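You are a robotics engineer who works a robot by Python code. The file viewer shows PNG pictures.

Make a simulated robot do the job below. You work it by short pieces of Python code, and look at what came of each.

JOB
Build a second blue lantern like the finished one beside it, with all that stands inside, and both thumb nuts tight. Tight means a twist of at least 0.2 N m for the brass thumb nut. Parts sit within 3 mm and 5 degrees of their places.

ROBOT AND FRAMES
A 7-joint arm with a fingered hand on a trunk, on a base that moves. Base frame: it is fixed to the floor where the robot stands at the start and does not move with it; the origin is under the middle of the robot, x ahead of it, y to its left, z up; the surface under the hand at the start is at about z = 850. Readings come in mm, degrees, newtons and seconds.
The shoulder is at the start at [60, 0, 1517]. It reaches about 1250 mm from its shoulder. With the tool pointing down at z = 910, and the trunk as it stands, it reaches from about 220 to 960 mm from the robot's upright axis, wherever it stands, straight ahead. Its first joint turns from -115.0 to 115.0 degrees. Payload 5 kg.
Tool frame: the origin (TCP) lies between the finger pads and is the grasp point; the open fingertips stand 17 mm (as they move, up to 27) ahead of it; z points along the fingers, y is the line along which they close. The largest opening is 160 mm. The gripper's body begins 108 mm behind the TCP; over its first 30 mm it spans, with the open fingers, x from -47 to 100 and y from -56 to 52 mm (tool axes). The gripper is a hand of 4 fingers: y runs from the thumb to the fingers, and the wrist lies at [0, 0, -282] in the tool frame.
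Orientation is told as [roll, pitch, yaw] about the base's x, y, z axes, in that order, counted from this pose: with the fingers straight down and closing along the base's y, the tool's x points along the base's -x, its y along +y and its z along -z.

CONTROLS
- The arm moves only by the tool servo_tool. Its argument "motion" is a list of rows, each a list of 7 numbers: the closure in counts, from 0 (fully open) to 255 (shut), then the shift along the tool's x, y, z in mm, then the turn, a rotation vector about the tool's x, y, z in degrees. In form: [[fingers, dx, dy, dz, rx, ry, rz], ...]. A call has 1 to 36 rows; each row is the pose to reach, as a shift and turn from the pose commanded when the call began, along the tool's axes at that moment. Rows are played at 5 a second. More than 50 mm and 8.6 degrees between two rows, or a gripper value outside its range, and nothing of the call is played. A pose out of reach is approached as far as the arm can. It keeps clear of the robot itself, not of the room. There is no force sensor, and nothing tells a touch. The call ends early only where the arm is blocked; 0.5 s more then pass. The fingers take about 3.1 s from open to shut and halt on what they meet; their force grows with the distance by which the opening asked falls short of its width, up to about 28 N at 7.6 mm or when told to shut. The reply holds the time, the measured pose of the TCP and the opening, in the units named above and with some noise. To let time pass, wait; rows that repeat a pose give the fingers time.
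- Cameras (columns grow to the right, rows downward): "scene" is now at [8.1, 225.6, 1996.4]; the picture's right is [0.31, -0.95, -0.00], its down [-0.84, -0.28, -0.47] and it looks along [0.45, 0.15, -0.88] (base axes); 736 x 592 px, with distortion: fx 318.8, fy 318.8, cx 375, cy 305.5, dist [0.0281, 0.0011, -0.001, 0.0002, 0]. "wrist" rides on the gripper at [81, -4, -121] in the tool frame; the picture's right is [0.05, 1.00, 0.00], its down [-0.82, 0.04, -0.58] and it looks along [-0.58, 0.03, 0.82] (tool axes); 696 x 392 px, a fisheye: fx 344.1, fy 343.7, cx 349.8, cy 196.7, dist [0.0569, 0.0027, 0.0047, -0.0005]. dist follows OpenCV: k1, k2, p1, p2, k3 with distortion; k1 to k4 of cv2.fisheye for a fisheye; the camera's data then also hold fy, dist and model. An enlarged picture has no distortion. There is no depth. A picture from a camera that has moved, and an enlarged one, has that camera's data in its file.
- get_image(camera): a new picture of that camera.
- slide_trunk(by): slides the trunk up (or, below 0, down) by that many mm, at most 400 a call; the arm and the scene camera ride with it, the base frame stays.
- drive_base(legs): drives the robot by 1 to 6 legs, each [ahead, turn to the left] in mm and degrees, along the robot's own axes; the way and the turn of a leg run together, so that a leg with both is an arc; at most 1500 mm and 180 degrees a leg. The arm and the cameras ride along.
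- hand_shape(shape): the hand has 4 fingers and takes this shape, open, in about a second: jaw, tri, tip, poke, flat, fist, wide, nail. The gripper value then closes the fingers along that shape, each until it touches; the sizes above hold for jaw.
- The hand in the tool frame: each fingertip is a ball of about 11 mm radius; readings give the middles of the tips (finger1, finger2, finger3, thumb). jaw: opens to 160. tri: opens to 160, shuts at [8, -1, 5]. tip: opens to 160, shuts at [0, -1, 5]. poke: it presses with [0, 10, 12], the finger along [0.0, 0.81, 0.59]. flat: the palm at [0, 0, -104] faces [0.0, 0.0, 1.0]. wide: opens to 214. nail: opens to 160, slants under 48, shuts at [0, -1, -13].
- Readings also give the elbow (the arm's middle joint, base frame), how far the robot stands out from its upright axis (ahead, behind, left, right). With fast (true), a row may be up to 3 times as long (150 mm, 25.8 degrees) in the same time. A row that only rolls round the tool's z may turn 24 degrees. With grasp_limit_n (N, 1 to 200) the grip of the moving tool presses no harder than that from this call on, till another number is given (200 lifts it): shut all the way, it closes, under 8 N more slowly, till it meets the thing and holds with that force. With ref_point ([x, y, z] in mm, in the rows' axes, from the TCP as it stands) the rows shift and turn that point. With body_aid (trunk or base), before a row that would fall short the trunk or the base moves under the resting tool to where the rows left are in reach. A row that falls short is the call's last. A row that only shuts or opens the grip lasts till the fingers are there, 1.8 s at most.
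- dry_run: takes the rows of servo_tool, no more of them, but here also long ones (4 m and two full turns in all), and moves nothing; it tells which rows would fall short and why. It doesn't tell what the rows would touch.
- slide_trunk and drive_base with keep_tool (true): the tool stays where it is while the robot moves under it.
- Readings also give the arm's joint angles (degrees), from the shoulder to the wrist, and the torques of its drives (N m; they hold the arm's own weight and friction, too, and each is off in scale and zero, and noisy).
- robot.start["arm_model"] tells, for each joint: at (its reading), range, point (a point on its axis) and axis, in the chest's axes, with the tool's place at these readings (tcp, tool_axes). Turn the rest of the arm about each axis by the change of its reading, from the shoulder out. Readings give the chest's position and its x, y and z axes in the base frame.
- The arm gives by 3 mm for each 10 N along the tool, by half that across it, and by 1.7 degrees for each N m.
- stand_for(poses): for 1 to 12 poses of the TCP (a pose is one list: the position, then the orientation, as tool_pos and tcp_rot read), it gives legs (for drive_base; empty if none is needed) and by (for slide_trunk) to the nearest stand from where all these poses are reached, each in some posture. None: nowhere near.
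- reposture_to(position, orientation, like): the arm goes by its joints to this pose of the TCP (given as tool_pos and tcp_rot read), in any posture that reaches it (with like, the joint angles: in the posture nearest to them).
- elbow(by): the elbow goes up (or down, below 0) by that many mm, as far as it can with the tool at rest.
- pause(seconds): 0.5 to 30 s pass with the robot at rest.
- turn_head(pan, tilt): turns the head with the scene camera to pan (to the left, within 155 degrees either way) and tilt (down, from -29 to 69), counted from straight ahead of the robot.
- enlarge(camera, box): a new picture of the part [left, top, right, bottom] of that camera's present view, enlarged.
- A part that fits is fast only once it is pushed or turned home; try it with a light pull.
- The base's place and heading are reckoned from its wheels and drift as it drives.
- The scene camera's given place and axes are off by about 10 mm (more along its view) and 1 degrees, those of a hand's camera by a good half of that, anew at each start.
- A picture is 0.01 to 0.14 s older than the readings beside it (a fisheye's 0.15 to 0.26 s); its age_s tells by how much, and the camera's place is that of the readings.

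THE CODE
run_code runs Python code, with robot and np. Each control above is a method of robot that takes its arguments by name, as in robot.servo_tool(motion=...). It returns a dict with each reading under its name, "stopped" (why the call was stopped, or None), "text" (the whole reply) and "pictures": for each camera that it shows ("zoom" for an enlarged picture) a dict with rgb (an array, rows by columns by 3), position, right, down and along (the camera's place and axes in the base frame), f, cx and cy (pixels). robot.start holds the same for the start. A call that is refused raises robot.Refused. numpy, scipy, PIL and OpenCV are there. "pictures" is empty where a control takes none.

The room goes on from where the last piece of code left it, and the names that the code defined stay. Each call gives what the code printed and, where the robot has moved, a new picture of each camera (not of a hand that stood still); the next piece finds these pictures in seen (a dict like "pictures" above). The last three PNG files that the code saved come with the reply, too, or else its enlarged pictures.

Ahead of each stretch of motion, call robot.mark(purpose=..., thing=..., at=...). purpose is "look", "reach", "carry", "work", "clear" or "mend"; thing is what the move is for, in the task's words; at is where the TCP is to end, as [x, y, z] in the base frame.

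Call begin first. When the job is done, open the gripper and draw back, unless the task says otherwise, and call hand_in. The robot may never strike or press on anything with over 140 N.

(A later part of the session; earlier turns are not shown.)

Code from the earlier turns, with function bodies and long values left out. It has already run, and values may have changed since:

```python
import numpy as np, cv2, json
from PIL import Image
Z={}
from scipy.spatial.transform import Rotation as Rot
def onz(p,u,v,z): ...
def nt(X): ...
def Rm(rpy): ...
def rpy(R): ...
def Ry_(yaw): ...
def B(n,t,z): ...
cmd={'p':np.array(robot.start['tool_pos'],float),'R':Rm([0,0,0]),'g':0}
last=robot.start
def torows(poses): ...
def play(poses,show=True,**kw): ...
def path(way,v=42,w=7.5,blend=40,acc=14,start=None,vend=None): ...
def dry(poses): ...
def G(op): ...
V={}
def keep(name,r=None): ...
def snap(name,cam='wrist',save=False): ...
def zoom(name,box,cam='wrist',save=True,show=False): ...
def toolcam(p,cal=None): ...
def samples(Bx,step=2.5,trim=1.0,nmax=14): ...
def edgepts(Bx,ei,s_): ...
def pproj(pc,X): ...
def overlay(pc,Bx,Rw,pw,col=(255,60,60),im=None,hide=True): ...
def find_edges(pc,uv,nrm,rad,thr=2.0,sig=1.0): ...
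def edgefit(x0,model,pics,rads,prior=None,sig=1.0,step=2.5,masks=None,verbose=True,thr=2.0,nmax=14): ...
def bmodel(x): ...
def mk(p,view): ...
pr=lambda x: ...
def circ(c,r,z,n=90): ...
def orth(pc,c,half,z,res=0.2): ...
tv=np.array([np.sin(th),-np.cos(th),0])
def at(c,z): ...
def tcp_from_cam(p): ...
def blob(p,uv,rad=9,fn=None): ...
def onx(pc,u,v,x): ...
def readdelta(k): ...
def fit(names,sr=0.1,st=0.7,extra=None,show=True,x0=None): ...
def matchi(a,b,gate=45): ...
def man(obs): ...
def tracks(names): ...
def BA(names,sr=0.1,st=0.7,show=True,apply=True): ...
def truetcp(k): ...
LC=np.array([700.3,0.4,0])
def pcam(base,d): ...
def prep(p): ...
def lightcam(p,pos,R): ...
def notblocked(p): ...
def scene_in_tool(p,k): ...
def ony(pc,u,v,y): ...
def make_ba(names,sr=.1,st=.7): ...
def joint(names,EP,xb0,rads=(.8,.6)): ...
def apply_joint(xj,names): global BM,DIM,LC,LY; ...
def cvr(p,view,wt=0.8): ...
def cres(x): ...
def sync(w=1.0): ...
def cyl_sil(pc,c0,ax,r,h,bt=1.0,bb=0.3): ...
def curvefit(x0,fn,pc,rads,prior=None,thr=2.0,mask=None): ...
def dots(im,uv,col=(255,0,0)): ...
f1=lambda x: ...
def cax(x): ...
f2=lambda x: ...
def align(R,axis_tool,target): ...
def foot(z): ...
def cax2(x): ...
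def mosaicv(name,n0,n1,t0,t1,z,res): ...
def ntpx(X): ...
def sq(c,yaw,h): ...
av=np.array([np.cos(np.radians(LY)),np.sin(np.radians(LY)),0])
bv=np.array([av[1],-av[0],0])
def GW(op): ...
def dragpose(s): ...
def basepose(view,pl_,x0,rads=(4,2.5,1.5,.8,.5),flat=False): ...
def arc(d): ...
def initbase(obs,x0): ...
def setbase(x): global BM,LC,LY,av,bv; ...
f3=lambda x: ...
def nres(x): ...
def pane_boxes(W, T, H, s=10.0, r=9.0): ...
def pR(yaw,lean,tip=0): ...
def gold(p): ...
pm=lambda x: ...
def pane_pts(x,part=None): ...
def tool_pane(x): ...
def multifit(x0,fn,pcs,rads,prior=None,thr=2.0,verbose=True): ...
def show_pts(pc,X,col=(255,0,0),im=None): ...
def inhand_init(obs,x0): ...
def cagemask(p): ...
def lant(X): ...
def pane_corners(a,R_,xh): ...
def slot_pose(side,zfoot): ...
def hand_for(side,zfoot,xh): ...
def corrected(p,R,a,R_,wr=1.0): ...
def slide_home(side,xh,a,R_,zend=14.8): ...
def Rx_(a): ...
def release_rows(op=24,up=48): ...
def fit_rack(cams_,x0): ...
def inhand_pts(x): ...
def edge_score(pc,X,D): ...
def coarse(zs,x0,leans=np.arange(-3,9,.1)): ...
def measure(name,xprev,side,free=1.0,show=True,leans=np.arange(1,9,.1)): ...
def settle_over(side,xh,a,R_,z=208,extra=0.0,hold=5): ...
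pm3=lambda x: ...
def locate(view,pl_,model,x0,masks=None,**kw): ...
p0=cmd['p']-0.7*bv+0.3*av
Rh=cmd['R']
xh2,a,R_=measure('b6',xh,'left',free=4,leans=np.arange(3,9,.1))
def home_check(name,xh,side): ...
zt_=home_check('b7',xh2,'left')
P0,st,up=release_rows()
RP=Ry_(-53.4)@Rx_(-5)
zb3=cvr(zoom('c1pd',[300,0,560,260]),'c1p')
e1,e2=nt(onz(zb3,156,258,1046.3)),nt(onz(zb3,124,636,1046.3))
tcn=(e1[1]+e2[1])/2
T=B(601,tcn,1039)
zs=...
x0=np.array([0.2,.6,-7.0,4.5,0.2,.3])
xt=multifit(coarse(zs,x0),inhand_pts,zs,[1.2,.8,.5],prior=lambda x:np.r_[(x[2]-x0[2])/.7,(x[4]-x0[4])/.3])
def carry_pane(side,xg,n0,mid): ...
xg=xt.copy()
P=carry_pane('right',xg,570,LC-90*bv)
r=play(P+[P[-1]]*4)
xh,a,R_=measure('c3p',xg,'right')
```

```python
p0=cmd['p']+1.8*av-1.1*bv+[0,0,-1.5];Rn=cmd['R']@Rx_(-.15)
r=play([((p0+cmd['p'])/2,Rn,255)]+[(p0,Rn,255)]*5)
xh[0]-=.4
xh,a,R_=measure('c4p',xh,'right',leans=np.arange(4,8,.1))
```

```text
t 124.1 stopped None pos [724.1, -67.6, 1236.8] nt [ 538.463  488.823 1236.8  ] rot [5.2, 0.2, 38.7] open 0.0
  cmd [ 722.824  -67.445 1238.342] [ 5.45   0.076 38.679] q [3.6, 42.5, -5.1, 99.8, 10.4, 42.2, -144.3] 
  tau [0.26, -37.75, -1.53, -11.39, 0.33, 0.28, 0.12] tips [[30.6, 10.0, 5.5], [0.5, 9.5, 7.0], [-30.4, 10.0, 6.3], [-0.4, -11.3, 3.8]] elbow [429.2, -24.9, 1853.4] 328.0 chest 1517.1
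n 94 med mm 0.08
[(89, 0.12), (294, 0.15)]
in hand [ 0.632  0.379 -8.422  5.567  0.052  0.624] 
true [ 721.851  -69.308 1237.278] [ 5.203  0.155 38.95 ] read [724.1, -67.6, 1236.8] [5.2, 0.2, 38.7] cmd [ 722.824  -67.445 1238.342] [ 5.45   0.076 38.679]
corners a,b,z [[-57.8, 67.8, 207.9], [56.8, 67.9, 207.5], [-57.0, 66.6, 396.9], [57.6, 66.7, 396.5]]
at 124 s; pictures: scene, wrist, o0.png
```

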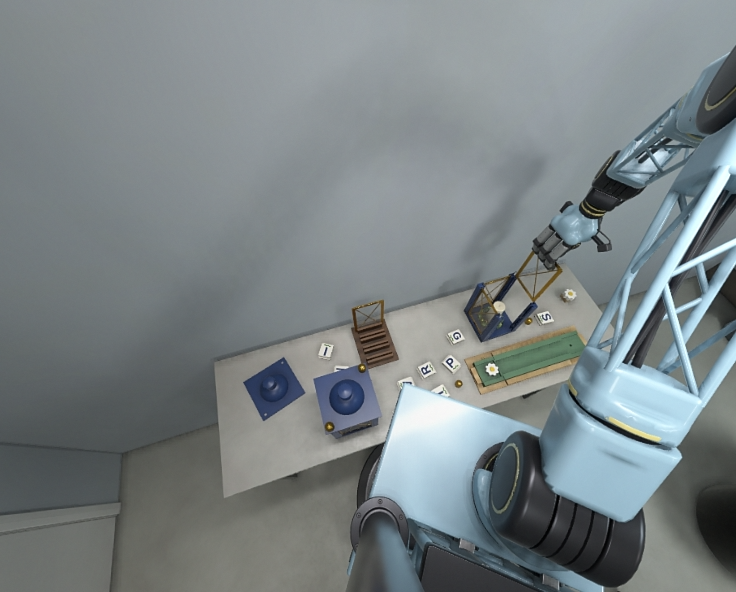

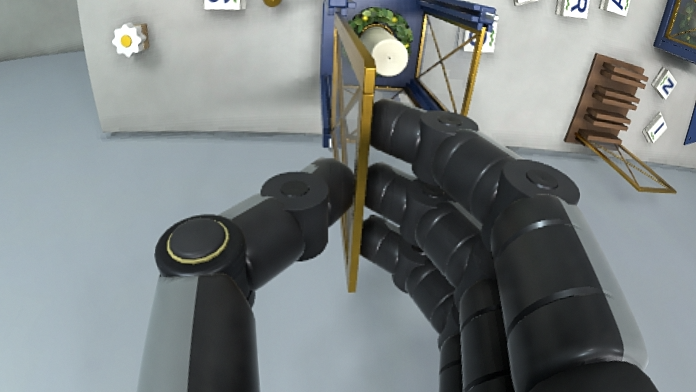

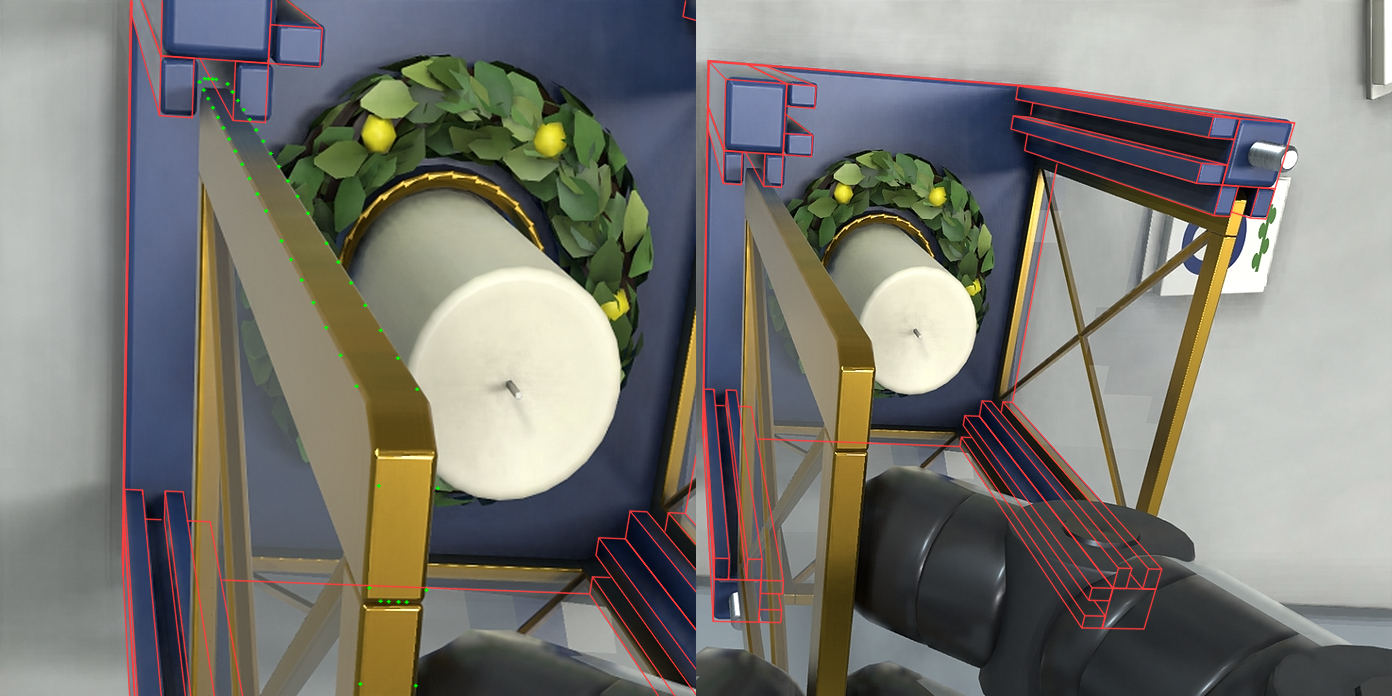

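```python
p0=cmd['p']-0.6*bv+0.2*av;Rh=cmd['R']
r=play([(p0-[0,0,d],Rh,255) for d in(1,2.5,4.5,7,10.5,14,17,17)])
xh2,a,R_=measure('c5p',xh,'right',free=4,leans=np.arange(3,9,.1))
c_=lant(pane_corners(a,R_,xh2))
assert c_[:2,2].max()<197 and abs(xh2[2]-xh[2])<1.5 and abs(c_[:2,1]-67).max()<1.6 and abs(np.array(last['tool_pos'])-cmd['p']).max()<3.5
P=slide_home('right',xh2,a,R_,zend=14.0)
r=play(P+[P[-1]]);zt_=home_check('c6p',xh2,'right')
```

```text
t 125.9 stopped None pos [723.2, -66.8, 1222.2] nt [ 538.224  487.643 1222.2  ] rot [5.2, 0.2, 38.7] open 0.0
  cmd [ 722.609  -66.851 1221.342] [ 5.45   0.076 38.679] q [3.7, 43.8, -4.7, 99.9, 10.4, 40.8, -144.1] 
  tau [0.12, -36.97, -1.37, -11.7, 0.39, 0.29, 0.05] tips [[30.6, 10.0, 5.5], [0.5, 9.5, 7.0], [-30.4, 10.0, 6.3], [-0.4, -11.3, 3.8]] elbow [434.5, -29.7, 1846.9] 330.0 chest 1517.1
n 110 med mm 0.06
[(75, 0.08), (263, 0.12)]
in hand [ 0.621  0.937 -7.992  6.024  0.148  0.349] 
true [ 721.12   -67.785 1221.516] [ 5.179  0.27  38.89 ] read [723.2, -66.8, 1222.2] [5.2, 0.2, 38.7] cmd [ 722.609  -66.851 1221.342] [ 5.45   0.076 38.679]
corners a,b,z [[-58.0, 67.4, 192.0], [56.6, 67.0, 191.2], [-56.6, 64.6, 381.0], [58.0, 64.2, 380.1]]
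t 128.8 stopped None pos [723.0, -70.3, 1047.0] nt [ 535.962  490.322 1047.   ] rot [5.2, 0.1, 38.7] open 0.0
  cmd [ 722.828  -69.599 1043.955] [ 5.45   0.076 38.679] q [5.6, 60.2, -2.6, 95.3, 12.1, 28.9, -146.6] 
  tau [-0.12, -37.59, -1.94, -6.68, 0.08, 0.25, 0.01] tips [[30.6, 10.0, 5.5], [-0.3, 9.9, 5.4], [-30.4, 10.0, 6.3], [-0.4, -11.3, 3.8]] elbow [510.4, -46.6, 1727.9] 380.0 chest 1516.6
n 24 med mm 0.06
in hand [ 0.253  1.104 -8.242  6.024  0.195  0.343] pane top z 1055.3089033530027 (home 1053.1)
at 129 s; pictures: scene, wrist, o0.png
```

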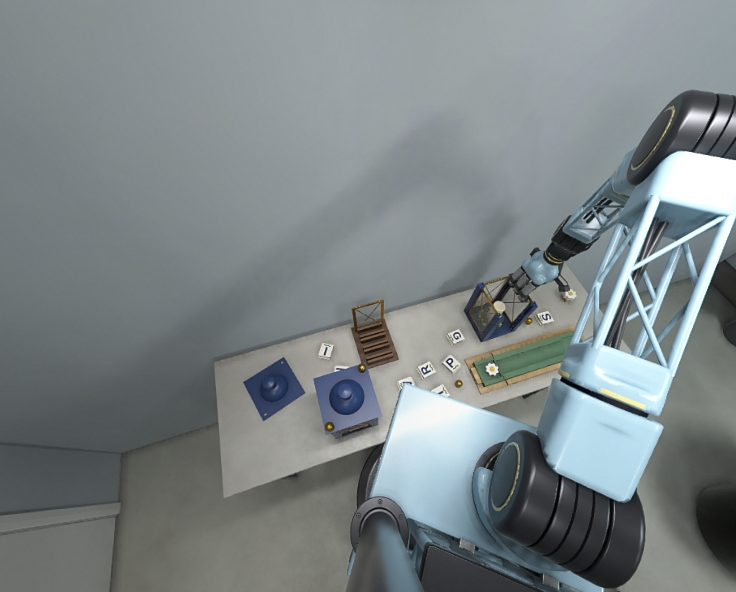

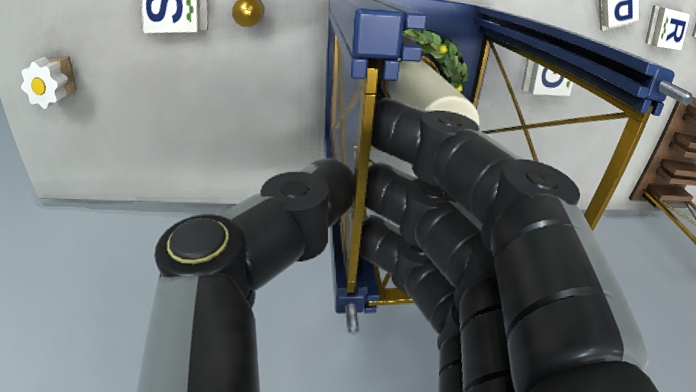

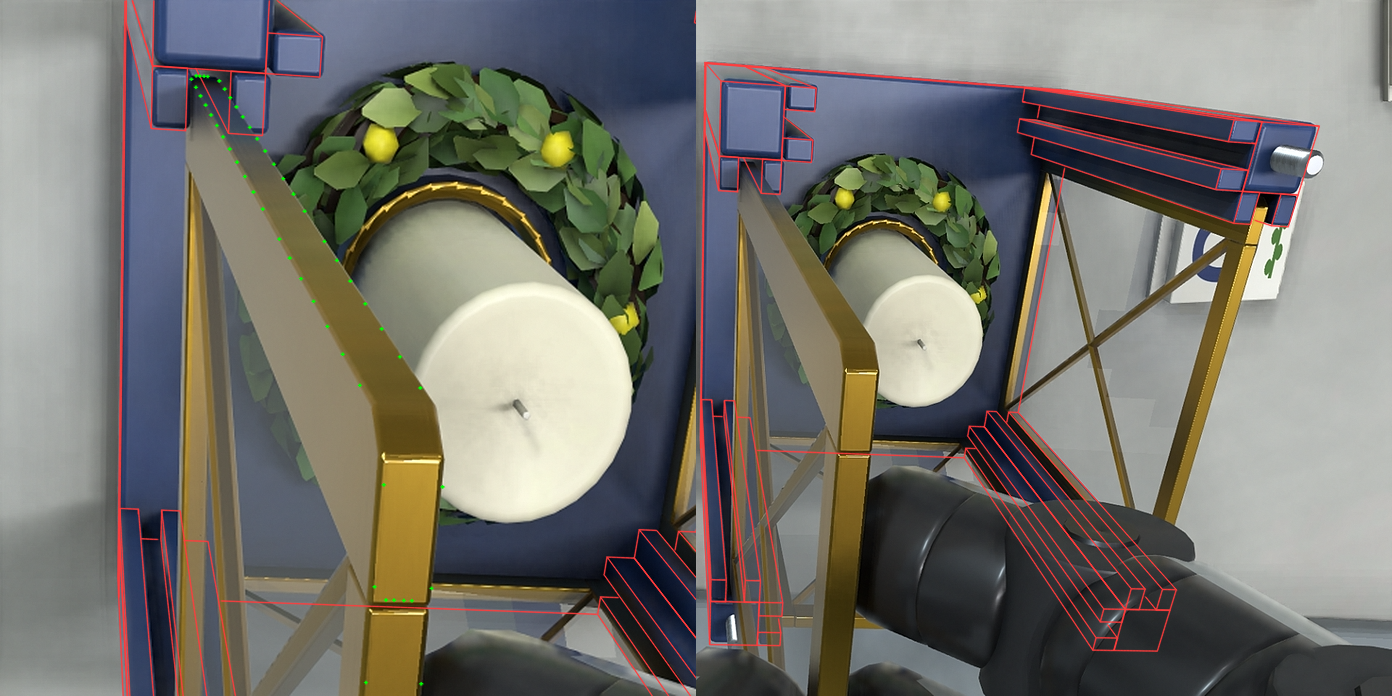

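```python
robot.mark(purpose='clear',thing='third pane',at=(cmd['p']+[0,0,50]).tolist())
p0=cmd['p']+[0,0,2];R=cmd['R']
P0=[(p0,R,G(24))]*2;st=(p0,R,G(24))
r=play(P0+path([(p0+[0,0,55],R,G(24))],start=st,v=30),show=False)
keep('c7p');V['c7p']['w']=snap('c7pw');zoom('c7pa',[305,0,515,130]);zoom('c7pb',[300,190,400,290]);
RL=lambda ph:Ry_(-53.2)@Rx_(-ph)
P=path([(B(545,330,1118),Ry_(5)@Rx_(-7),G(22)),(B(605,30,1105),RL(18),G(20)),(B(632,-45.5,1085),RL(20),G(20),22),(B(642,-45.5,1070),RL(20),G(20),10)],blend=[50,35,10],v=44,w=8.2)
print(len(P));dry(P)
robot.mark(purpose='reach',thing='fourth pane',at=B(640,-45.5,1038.5).tolist())
r=play(P+[P[-1]]);keep('d1');V['d1']['w']=snap('d1w');zd1=cvr(zoom('d1d',[250,0,620,300]),'d1')
```

```text
19
every row is in reach
fingertips at the last pose, as now bent (base frame): [[486.0, 460.0, 1071.0], [504.0, 436.0, 1071.0], [522.0, 412.0, 1071.0], [468.0, 409.0, 1057.0]]
t 134.7 stopped None pos [485.6, 422.4, 1069.6] nt [ 641.944  -46.223 1069.6  ] rot [19.7, 0.0, -53.3] open 21.2
  cmd [ 486.078  421.855 1070.   ] [ 20.    0.  -53.2] q [-11.0, 63.5, 39.9, 122.6, 57.3, -37.7, -68.8] 
  tau [-0.07, -33.3, 8.99, -2.23, -0.21, -0.4, 0.02] tips [[29.6, 20.7, 6.2], [0.3, 21.1, 5.7], [-30.4, 20.8, 5.8], [0.4, -22.5, 4.4]] elbow [507.9, 112.3, 1709.8] 474.0 chest 1520.2
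at 135 s; pictures: scene, wrist, c7pa.png, c7pb.png, d1d.png
```

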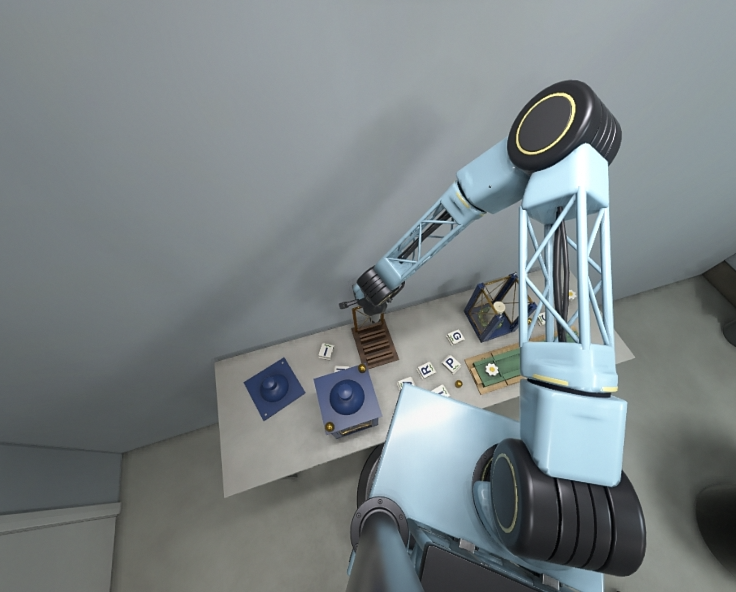

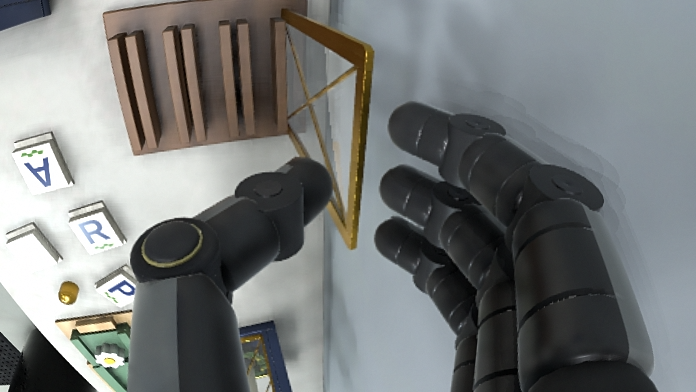

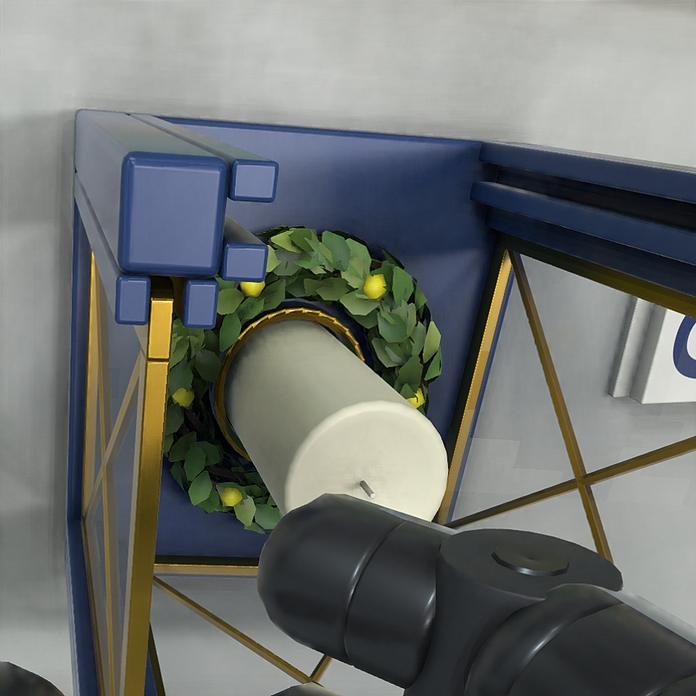

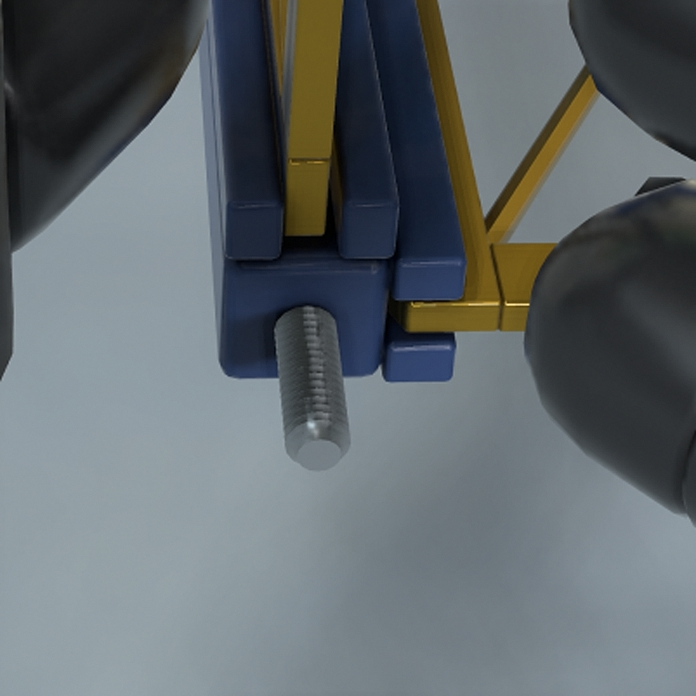

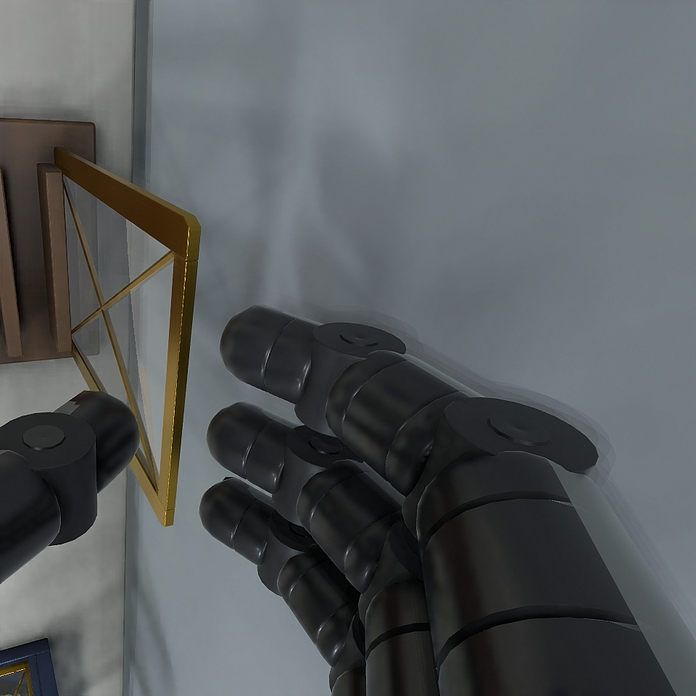

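```python
e1,e2=nt(onz(zd1,190,260,1046.3)),nt(onz(zd1,171,510,1046.3));print(e1,e2)
tc=toolcam(Z['d1d']);kn=[onx(tc,*q,43) for q in[(518,425),(598,458)]];print('knuckle',kn,[nt(np.array(last['tool_pos'])+Rm(last['tcp_rot'])@k) for k in kn])
sync(.6);tcn=(e1[1]+e2[1])/2
T=B(640.3,tcn,1038.5)
P=path([(B(644,tcn,1050),RL(20),G(20),9),(B(638.5,tcn,1038.5),RL(15),G(17),6)],blend=4,acc=5,w=8)
P+=[(B(639.3,tcn,1038.5),RL(14),255),(T,RL(13),255),(T,RL(13),255)]
for p_,R_,g_ in P:
    ph=np.radians(rpy(R_)[0]);yk=47.5+(160*(1-g_/255))*.2;print(nt(p_).round(1),round(np.degrees(ph),1),'knuckle n',round(nt(p_)[0]+yk*np.cos(ph)-49.5*np.sin(ph)+13.5,1))
robot.mark(purpose='reach',thing='fourth pane',at=T.tolist())
r=play(P,grasp_limit_n=12);keep('d2p');V['d2p']['w']=snap('d2pw')
zs=[toolcam(prep(zoom('d2p'+k,b,save=False))) for k,b in dict(a=[300,0,400,110],c=[320,230,380,300],d=[270,10,450,330]).items()]
x0=np.array([0.2,1.5,-7.8,11,0.2,.3]);xt=multifit(coarse(zs,x0,np.arange(5,15,.1)),inhand_pts,zs,[1.2,.8,.5],prior=lambda x:np.r_[(x[2]-x0[2])/.7,(x[4]-x0[4])/.3]);print(xt)
Image.fromarray(np.hstack([show_pts(c,inhand_pts(xt)[0],(0,255,0)) for c in zs[:2]])).save('o1.png')
```

```text
[ 652.14   -92.616 1046.3  ] [ 652.728    2.671 1046.3  ]
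knuckle [array([ 43.   ,  53.689, -50.022]), array([ 43.   ,  61.094, -58.608])] [array([ 675.779,  -89.105, 1134.792]), array([ 679.856,  -89.091, 1145.372])]
[ 642.4  -45.7 1065.9] 20.0 knuckle n 687.3
[ 643.1  -45.4 1058.4] 20.0 knuckle n 688.1
[ 643.7  -45.  1050.9] 19.9 knuckle n 688.8
[ 642.7  -45.  1047.4] 18.9 knuckle n 688.8
[ 641.6  -45.  1045. ] 17.8 knuckle n 688.7
[ 640.5  -45.  1042.6] 16.8 knuckle n 688.6
[ 639.3  -45.  1040.2] 15.7 knuckle n 688.5
[ 638.5  -45.  1038.5] 15.0 knuckle n 688.4
[ 639.3  -45.  1038.5] 14.0 knuckle n 686.9
[ 640.3  -45.  1038.5] 13.0 knuckle n 688.9
[ 640.3  -45.  1038.5] 13.0 knuckle n 688.9
t 137.4 stopped None pos [485.6, 421.3, 1039.8] nt [ 641.284  -45.343 1039.8  ] rot [13.2, -0.1, -53.3] open 0.0
  cmd [ 485.036  420.413 1038.5  ] [ 13.    0.  -53.2] q [-14.1, 64.6, 36.3, 117.5, 70.0, -32.6, -79.7] 
  tau [-0.31, -33.05, 8.79, -1.35, 0.1, -0.04, 0.07] tips [[29.9, 10.1, 7.4], [-0.3, 11.2, 5.9], [-30.1, 10.9, 7.3], [-0.1, -14.1, 3.8]] elbow [504.9, 138.2, 1700.6] 487.0 chest 1516.6
n 139 med mm 0.05
[ 1.752  2.475 -8.191 11.283  0.042  0.141]
at 137 s; pictures: scene, wrist, o1.png
```

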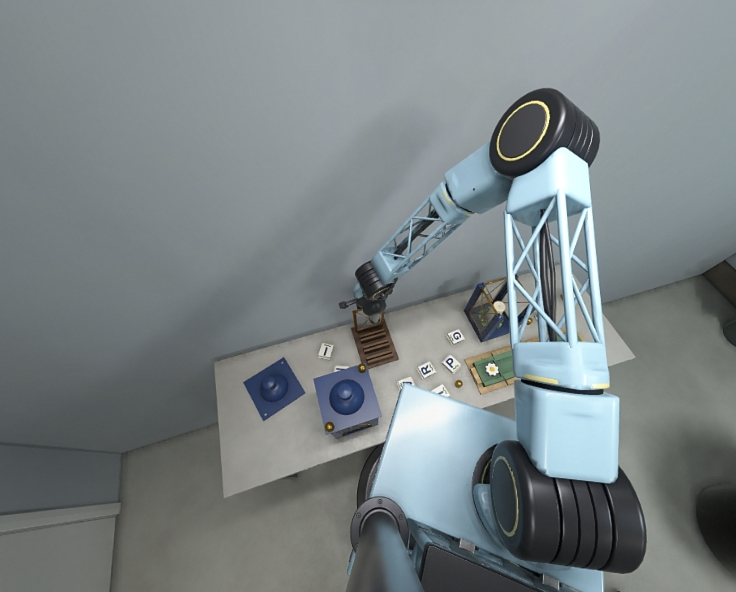

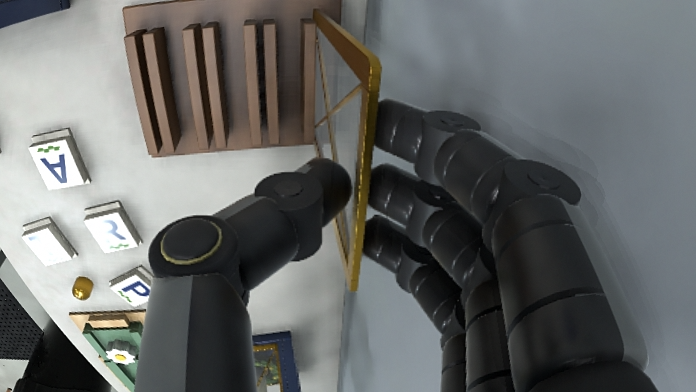

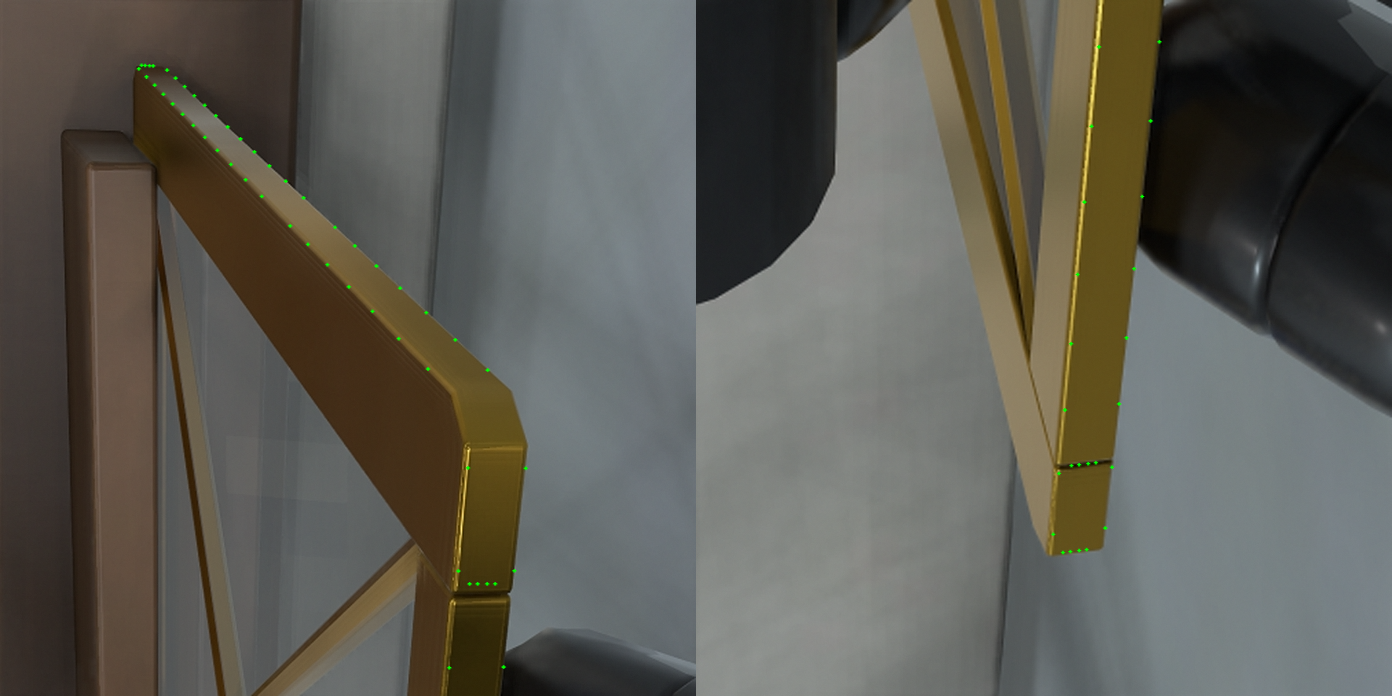

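```python
xg=xt.copy();xg[0]-=.4;xg[1]=1.0;xg[3]=6.0;g=255
ph,Rh=hand_for('near',210,xg);tc_=nt(cmd['p'])[1]
way=[(B(637,tc_,1055),RL(12),g,8),(B(631,tc_,1078),RL(11),g,12),(B(615,tc_+15,1130),RL(8.5),g),(B(520,140,1235),RL(6.5),g),(at(ph-130*bv,1272),Rh,g),(at(ph,1272),Rh,g,22),(ph,Rh,g,10)]
P=path(way,blend=[5,10,30,50,35,12],v=36,w=8,acc=7);print(len(P));dry(P)
print([(round(nt(p[0])[1]),round(p[0][2]-182)) for p in P])
robot.mark(purpose='carry',thing='fourth pane',at=hand_for('near',15,xg)[0].tolist())
r=play(P+[P[-1]]*4)
xh,a,R_=measure('d3p',xg,'near',free=2,leans=np.arange(2,12,.1));zoom('d3s',[335,292,435,375],'scene');
```

```text
29
every row is in reach
fingertips at the last pose, as now bent (base frame): [[618.0, -30.0, 1234.0], [638.0, -53.0, 1235.0], [656.0, -77.0, 1234.0], [618.0, -69.0, 1234.0]]
[(-45, 862), (-45, 869), (-45, 877), (-45, 889), (-44, 900), (-39, 916), (-31, 937), (-13, 958), (14, 975), (40, 991), (67, 1008), (94, 1024), (121, 1040), (150, 1053), (181, 1063), (213, 1070), (245, 1078), (273, 1085), (297, 1088), (318, 1090), (340, 1090), (361, 1090), (382, 1090), (403, 1090), (419, 1089), (425, 1082), (426, 1072), (426, 1063), (426, 1058)]
t 144.1 stopped None pos [629.8, -60.5, 1240.1] nt [ 467.316  426.526 1240.1  ] rot [5.9, -0.3, -51.5] open 0.4
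  cmd [ 628.233  -60.648 1239.751] [  6.     -0.049 -51.511] q [55.5, 53.5, 61.6, 120.6, 112.6, -44.9, -170.6] 
  tau [0.05, -29.42, 12.01, -6.66, 0.33, 0.31, 0.11] tips [[29.6, 10.3, 5.4], [-0.4, 10.0, 6.3], [-29.1, 10.0, 5.9], [0.3, -12.7, 4.3]] elbow [325.4, -319.0, 1795.8] 69.0 chest 1517.8
n 117 med mm 0.06
[(55, 0.09), (176, 0.11)]
in hand [ 1.391  1.399 -8.464  7.451  0.127 -0.475] 
true [ 628.728  -60.218 1240.176] [  5.996  -0.24  -51.348] read [629.8, -60.5, 1240.1] [5.9, -0.3, -51.5] cmd [ 628.233  -60.648 1239.751] [  6.     -0.049 -51.511]
corners a,b,z [[-71.6, -56.9, 210.7], [-70.0, 57.7, 210.9], [-66.8, -57.4, 399.6], [-65.2, 57.2, 399.9]]
at 144 s; pictures: scene, wrist, o0.png, d3s.png
```

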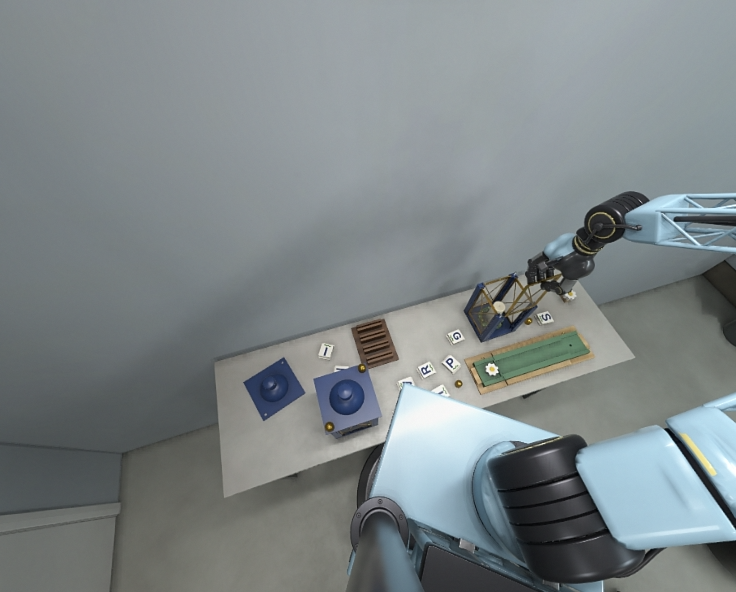

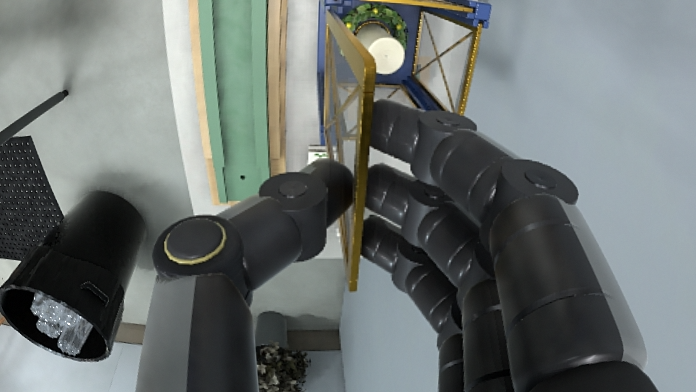

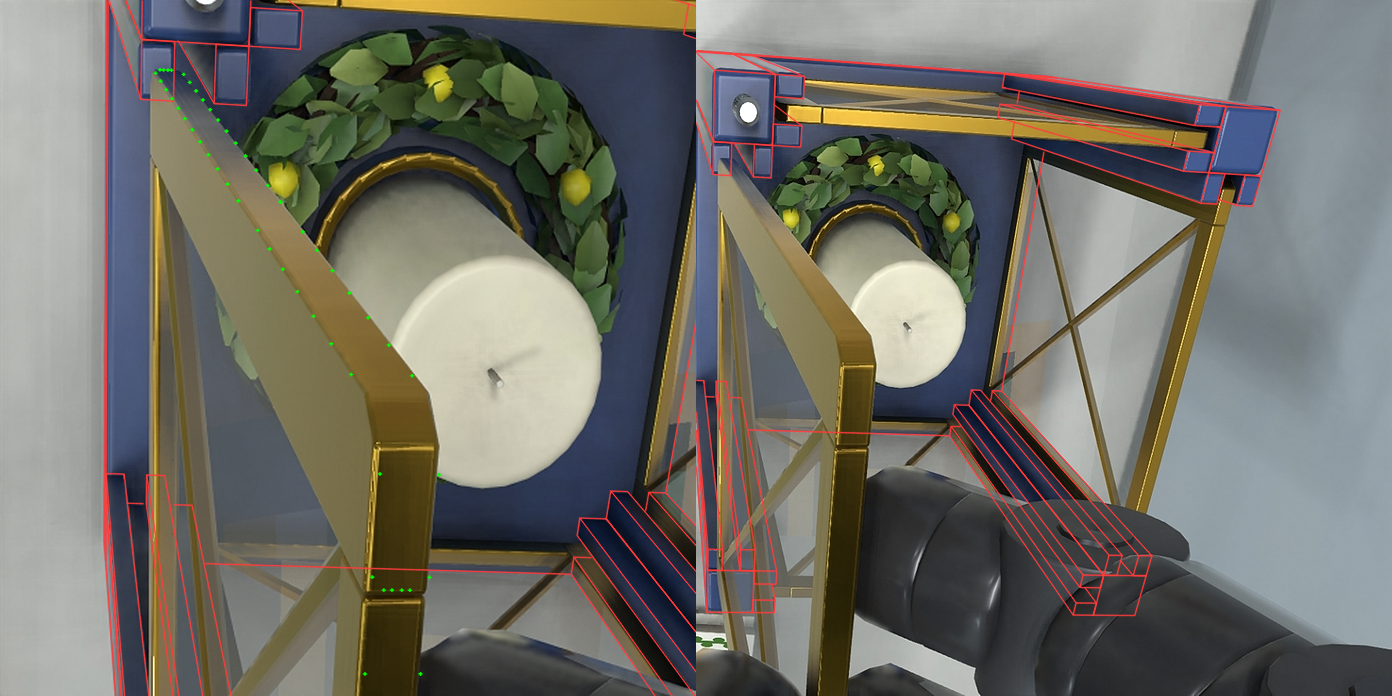

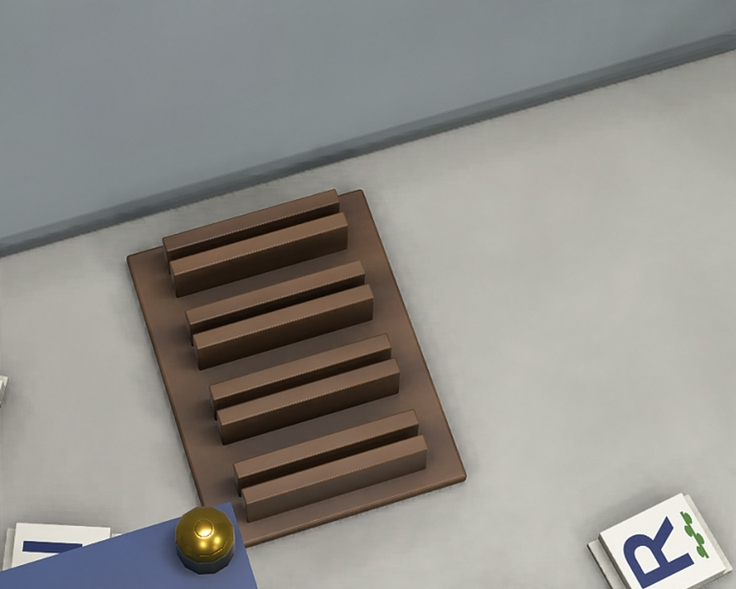

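```python
xq=xh.copy();xq[3]+=.15;xq[5]-=.15;xq[0]+=.3
ph,Rh=corrected(*hand_for('near',208,xq),a,R_)
print(robot.dry_run(motion=torows([(ph-[0,0,d],Rh,255) for d in(0,40,80,120,160,195)]))['text']);print(last['text'])
r=settle_over('near',xq,a,R_,hold=4)
xh,a,R_=measure('d4p',xh,'near',leans=np.arange(5,10,.1))
```

```text
every row is in reach
fingertips at the last pose, as now bent (base frame): [[618.0, -31.0, 1037.0], [637.0, -55.0, 1037.0], [655.0, -79.0, 1037.0], [618.0, -69.0, 1036.0]]
time: 144.1
tool_pos: [629.8, -60.5, 1240.1]
tcp_rot: [5.9, -0.3, -51.5]
opening: 0.4
shape: jaw
fingertips: [[29.6, 10.3, 5.4], [-0.4, 10.0, 6.3], [-29.1, 10.0, 5.9], [0.3, -12.7, 4.3]]
joint angles: [55.5, 53.5, 61.6, 120.6, 112.6, -44.9, -170.6]
joint torques: [0.05, -29.42, 12.01, -6.66, 0.33, 0.31, 0.11]
elbow: [325.4, -319.0, 1795.8]
joints allow a turn about the tool's z of: [360.0, 0.0]
trunk travel left (down, up): [-872.0, 118.0]
robot x, y, heading: [0.9, 3.4, 0.1]
stands out: [702.0, 310.0, 358.0, 415.0]
chest position: [1.0, -0.7, 1517.8]
chest axes: [[1.0, 0.0, -0.0001], [0.0, 1.0, 0.0001], [0.0001, -0.0001, 1.0]]
head pan, tilt: [18.2, 61.9]
t 145.8 stopped None pos [628.7, -59.6, 1237.8] nt [ 466.977  425.145 1237.8  ] rot [7.8, 0.2, -52.2] open 0.4
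  cmd [ 627.832  -61.438 1237.003] [  7.602   0.106 -52.443] q [56.6, 53.7, 61.6, 121.5, 111.7, -42.8, -169.7] 
  tau [0.33, -28.36, 12.67, -6.11, 0.3, 0.38, 0.05] tips [[29.6, 10.3, 5.4], [-0.4, 10.0, 6.3], [-29.1, 10.0, 5.9], [0.3, -12.7, 4.3]] elbow [319.5, -326.9, 1794.8] 59.0 chest 1517.8
n 144 med mm 0.06
[(86, 0.08), (159, 0.13)]
in hand [ 1.443  1.362 -8.503  7.462  0.122 -0.543] 
true [ 627.82   -60.705 1236.477] [  7.73    0.211 -52.209] read [628.7, -59.6, 1237.8] [7.8, 0.2, -52.2] cmd [ 627.832  -61.438 1237.003] [  7.602   0.106 -52.443]
corners a,b,z [[-66.4, -58.5, 207.4], [-66.4, 56.1, 206.8], [-67.3, -57.6, 396.4], [-67.3, 57.0, 395.8]]
at 146 s; pictures: scene, wrist, o0.png
```

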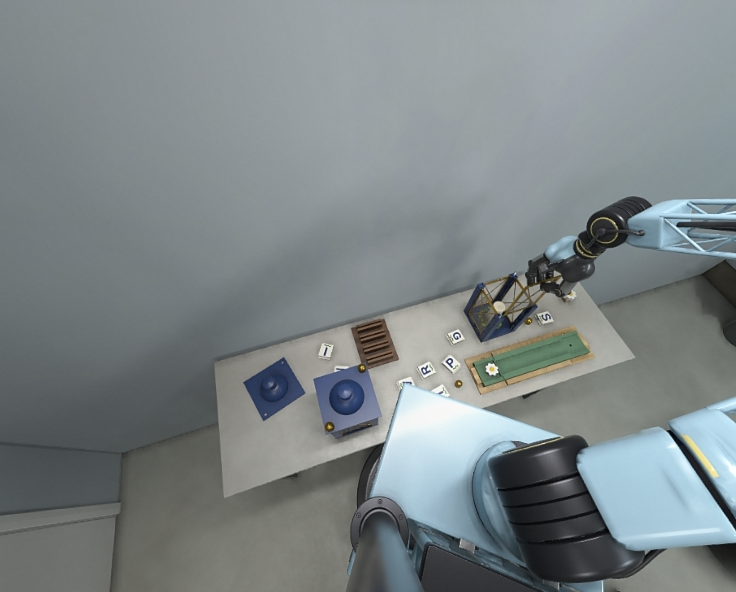

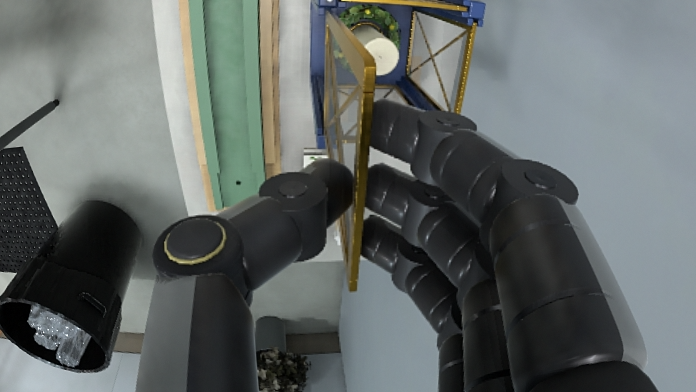

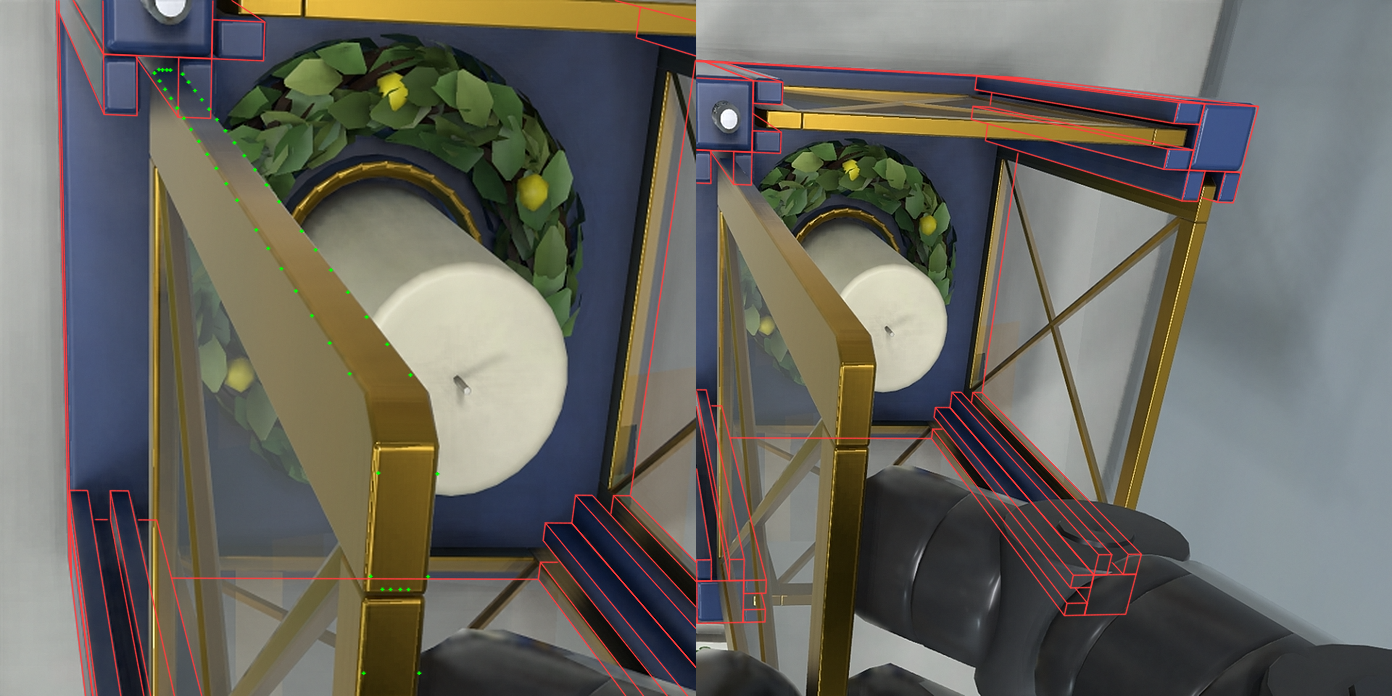

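```python
p0=cmd['p']-0.4*av+0.5*bv;Rh=cmd['R']
r=play([(p0-[0,0,d],Rh,255) for d in(1,2.5,4.5,7,10.5,14,17,17)])
xh2,a,R_=measure('d5p',xh,'near',free=4,leans=np.arange(4,11,.1))
c_=lant(pane_corners(a,R_,xh2))
assert c_[:2,2].max()<197 and abs(xh2[2]-xh[2])<1.5 and abs(c_[:2,0]+67).max()<1.6 and abs(np.array(last['tool_pos'])-cmd['p']).max()<3.5
P=slide_home('near',xh2,a,R_,zend=14.8)
r=play(P+[P[-1]]);zt_=home_check('d6p',xh2,'near')
```

```text
t 147.6 stopped None pos [627.7, -61.8, 1218.9] nt [ 464.856  426.304 1218.9  ] rot [7.7, 0.3, -52.2] open 0.4
  cmd [ 627.828  -62.078 1220.003] [  7.602   0.106 -52.443] q [55.8, 54.9, 59.8, 121.5, 109.6, -41.7, -168.5] 
  tau [-0.35, -29.08, 11.81, -5.13, 0.14, 0.41, 0.08] tips [[29.6, 10.3, 5.4], [-0.4, 10.0, 6.3], [-29.1, 10.0, 5.9], [0.3, -12.7, 4.3]] elbow [328.9, -327.8, 1786.7] 66.0 chest 1517.9
n 134 med mm 0.05
[(70, 0.09), (181, 0.13)]
in hand [ 1.765  1.138 -8.704  6.985 -0.025 -0.282] 
true [ 627.371  -62.392 1218.55 ] [  7.6     0.326 -52.112] read [627.7, -61.8, 1218.9] [7.7, 0.3, -52.2] cmd [ 627.828  -62.078 1220.003] [  7.602   0.106 -52.443]
corners a,b,z [[-66.7, -57.7, 189.6], [-67.0, 56.9, 189.1], [-68.7, -56.8, 378.6], [-69.1, 57.8, 378.1]]
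t 150.6 stopped None pos [628.1, -59.1, 1045.6] nt [ 466.797  424.385 1045.6  ] rot [7.6, -0.1, -52.3] open 0.2
  cmd [ 628.849  -60.849 1044.021] [  7.602   0.106 -52.443] q [45.9, 68.1, 44.0, 116.6, 87.8, -33.3, -153.5] 
  tau [0.91, -32.23, 9.03, -2.91, -0.07, 0.03, 0.03] tips [[30.2, 9.9, 6.4], [-0.4, 10.0, 6.3], [-29.1, 10.0, 5.9], [0.0, -11.7, 4.1]] elbow [410.6, -316.1, 1673.7] 139.0 chest 1517.4
n 33 med mm 0.03
in hand [ 1.337  1.327 -8.807  6.986  0.041 -0.396] pane top z 1054.5029868141387 (home 1053.1)
at 151 s; pictures: scene, wrist, o0.png
```

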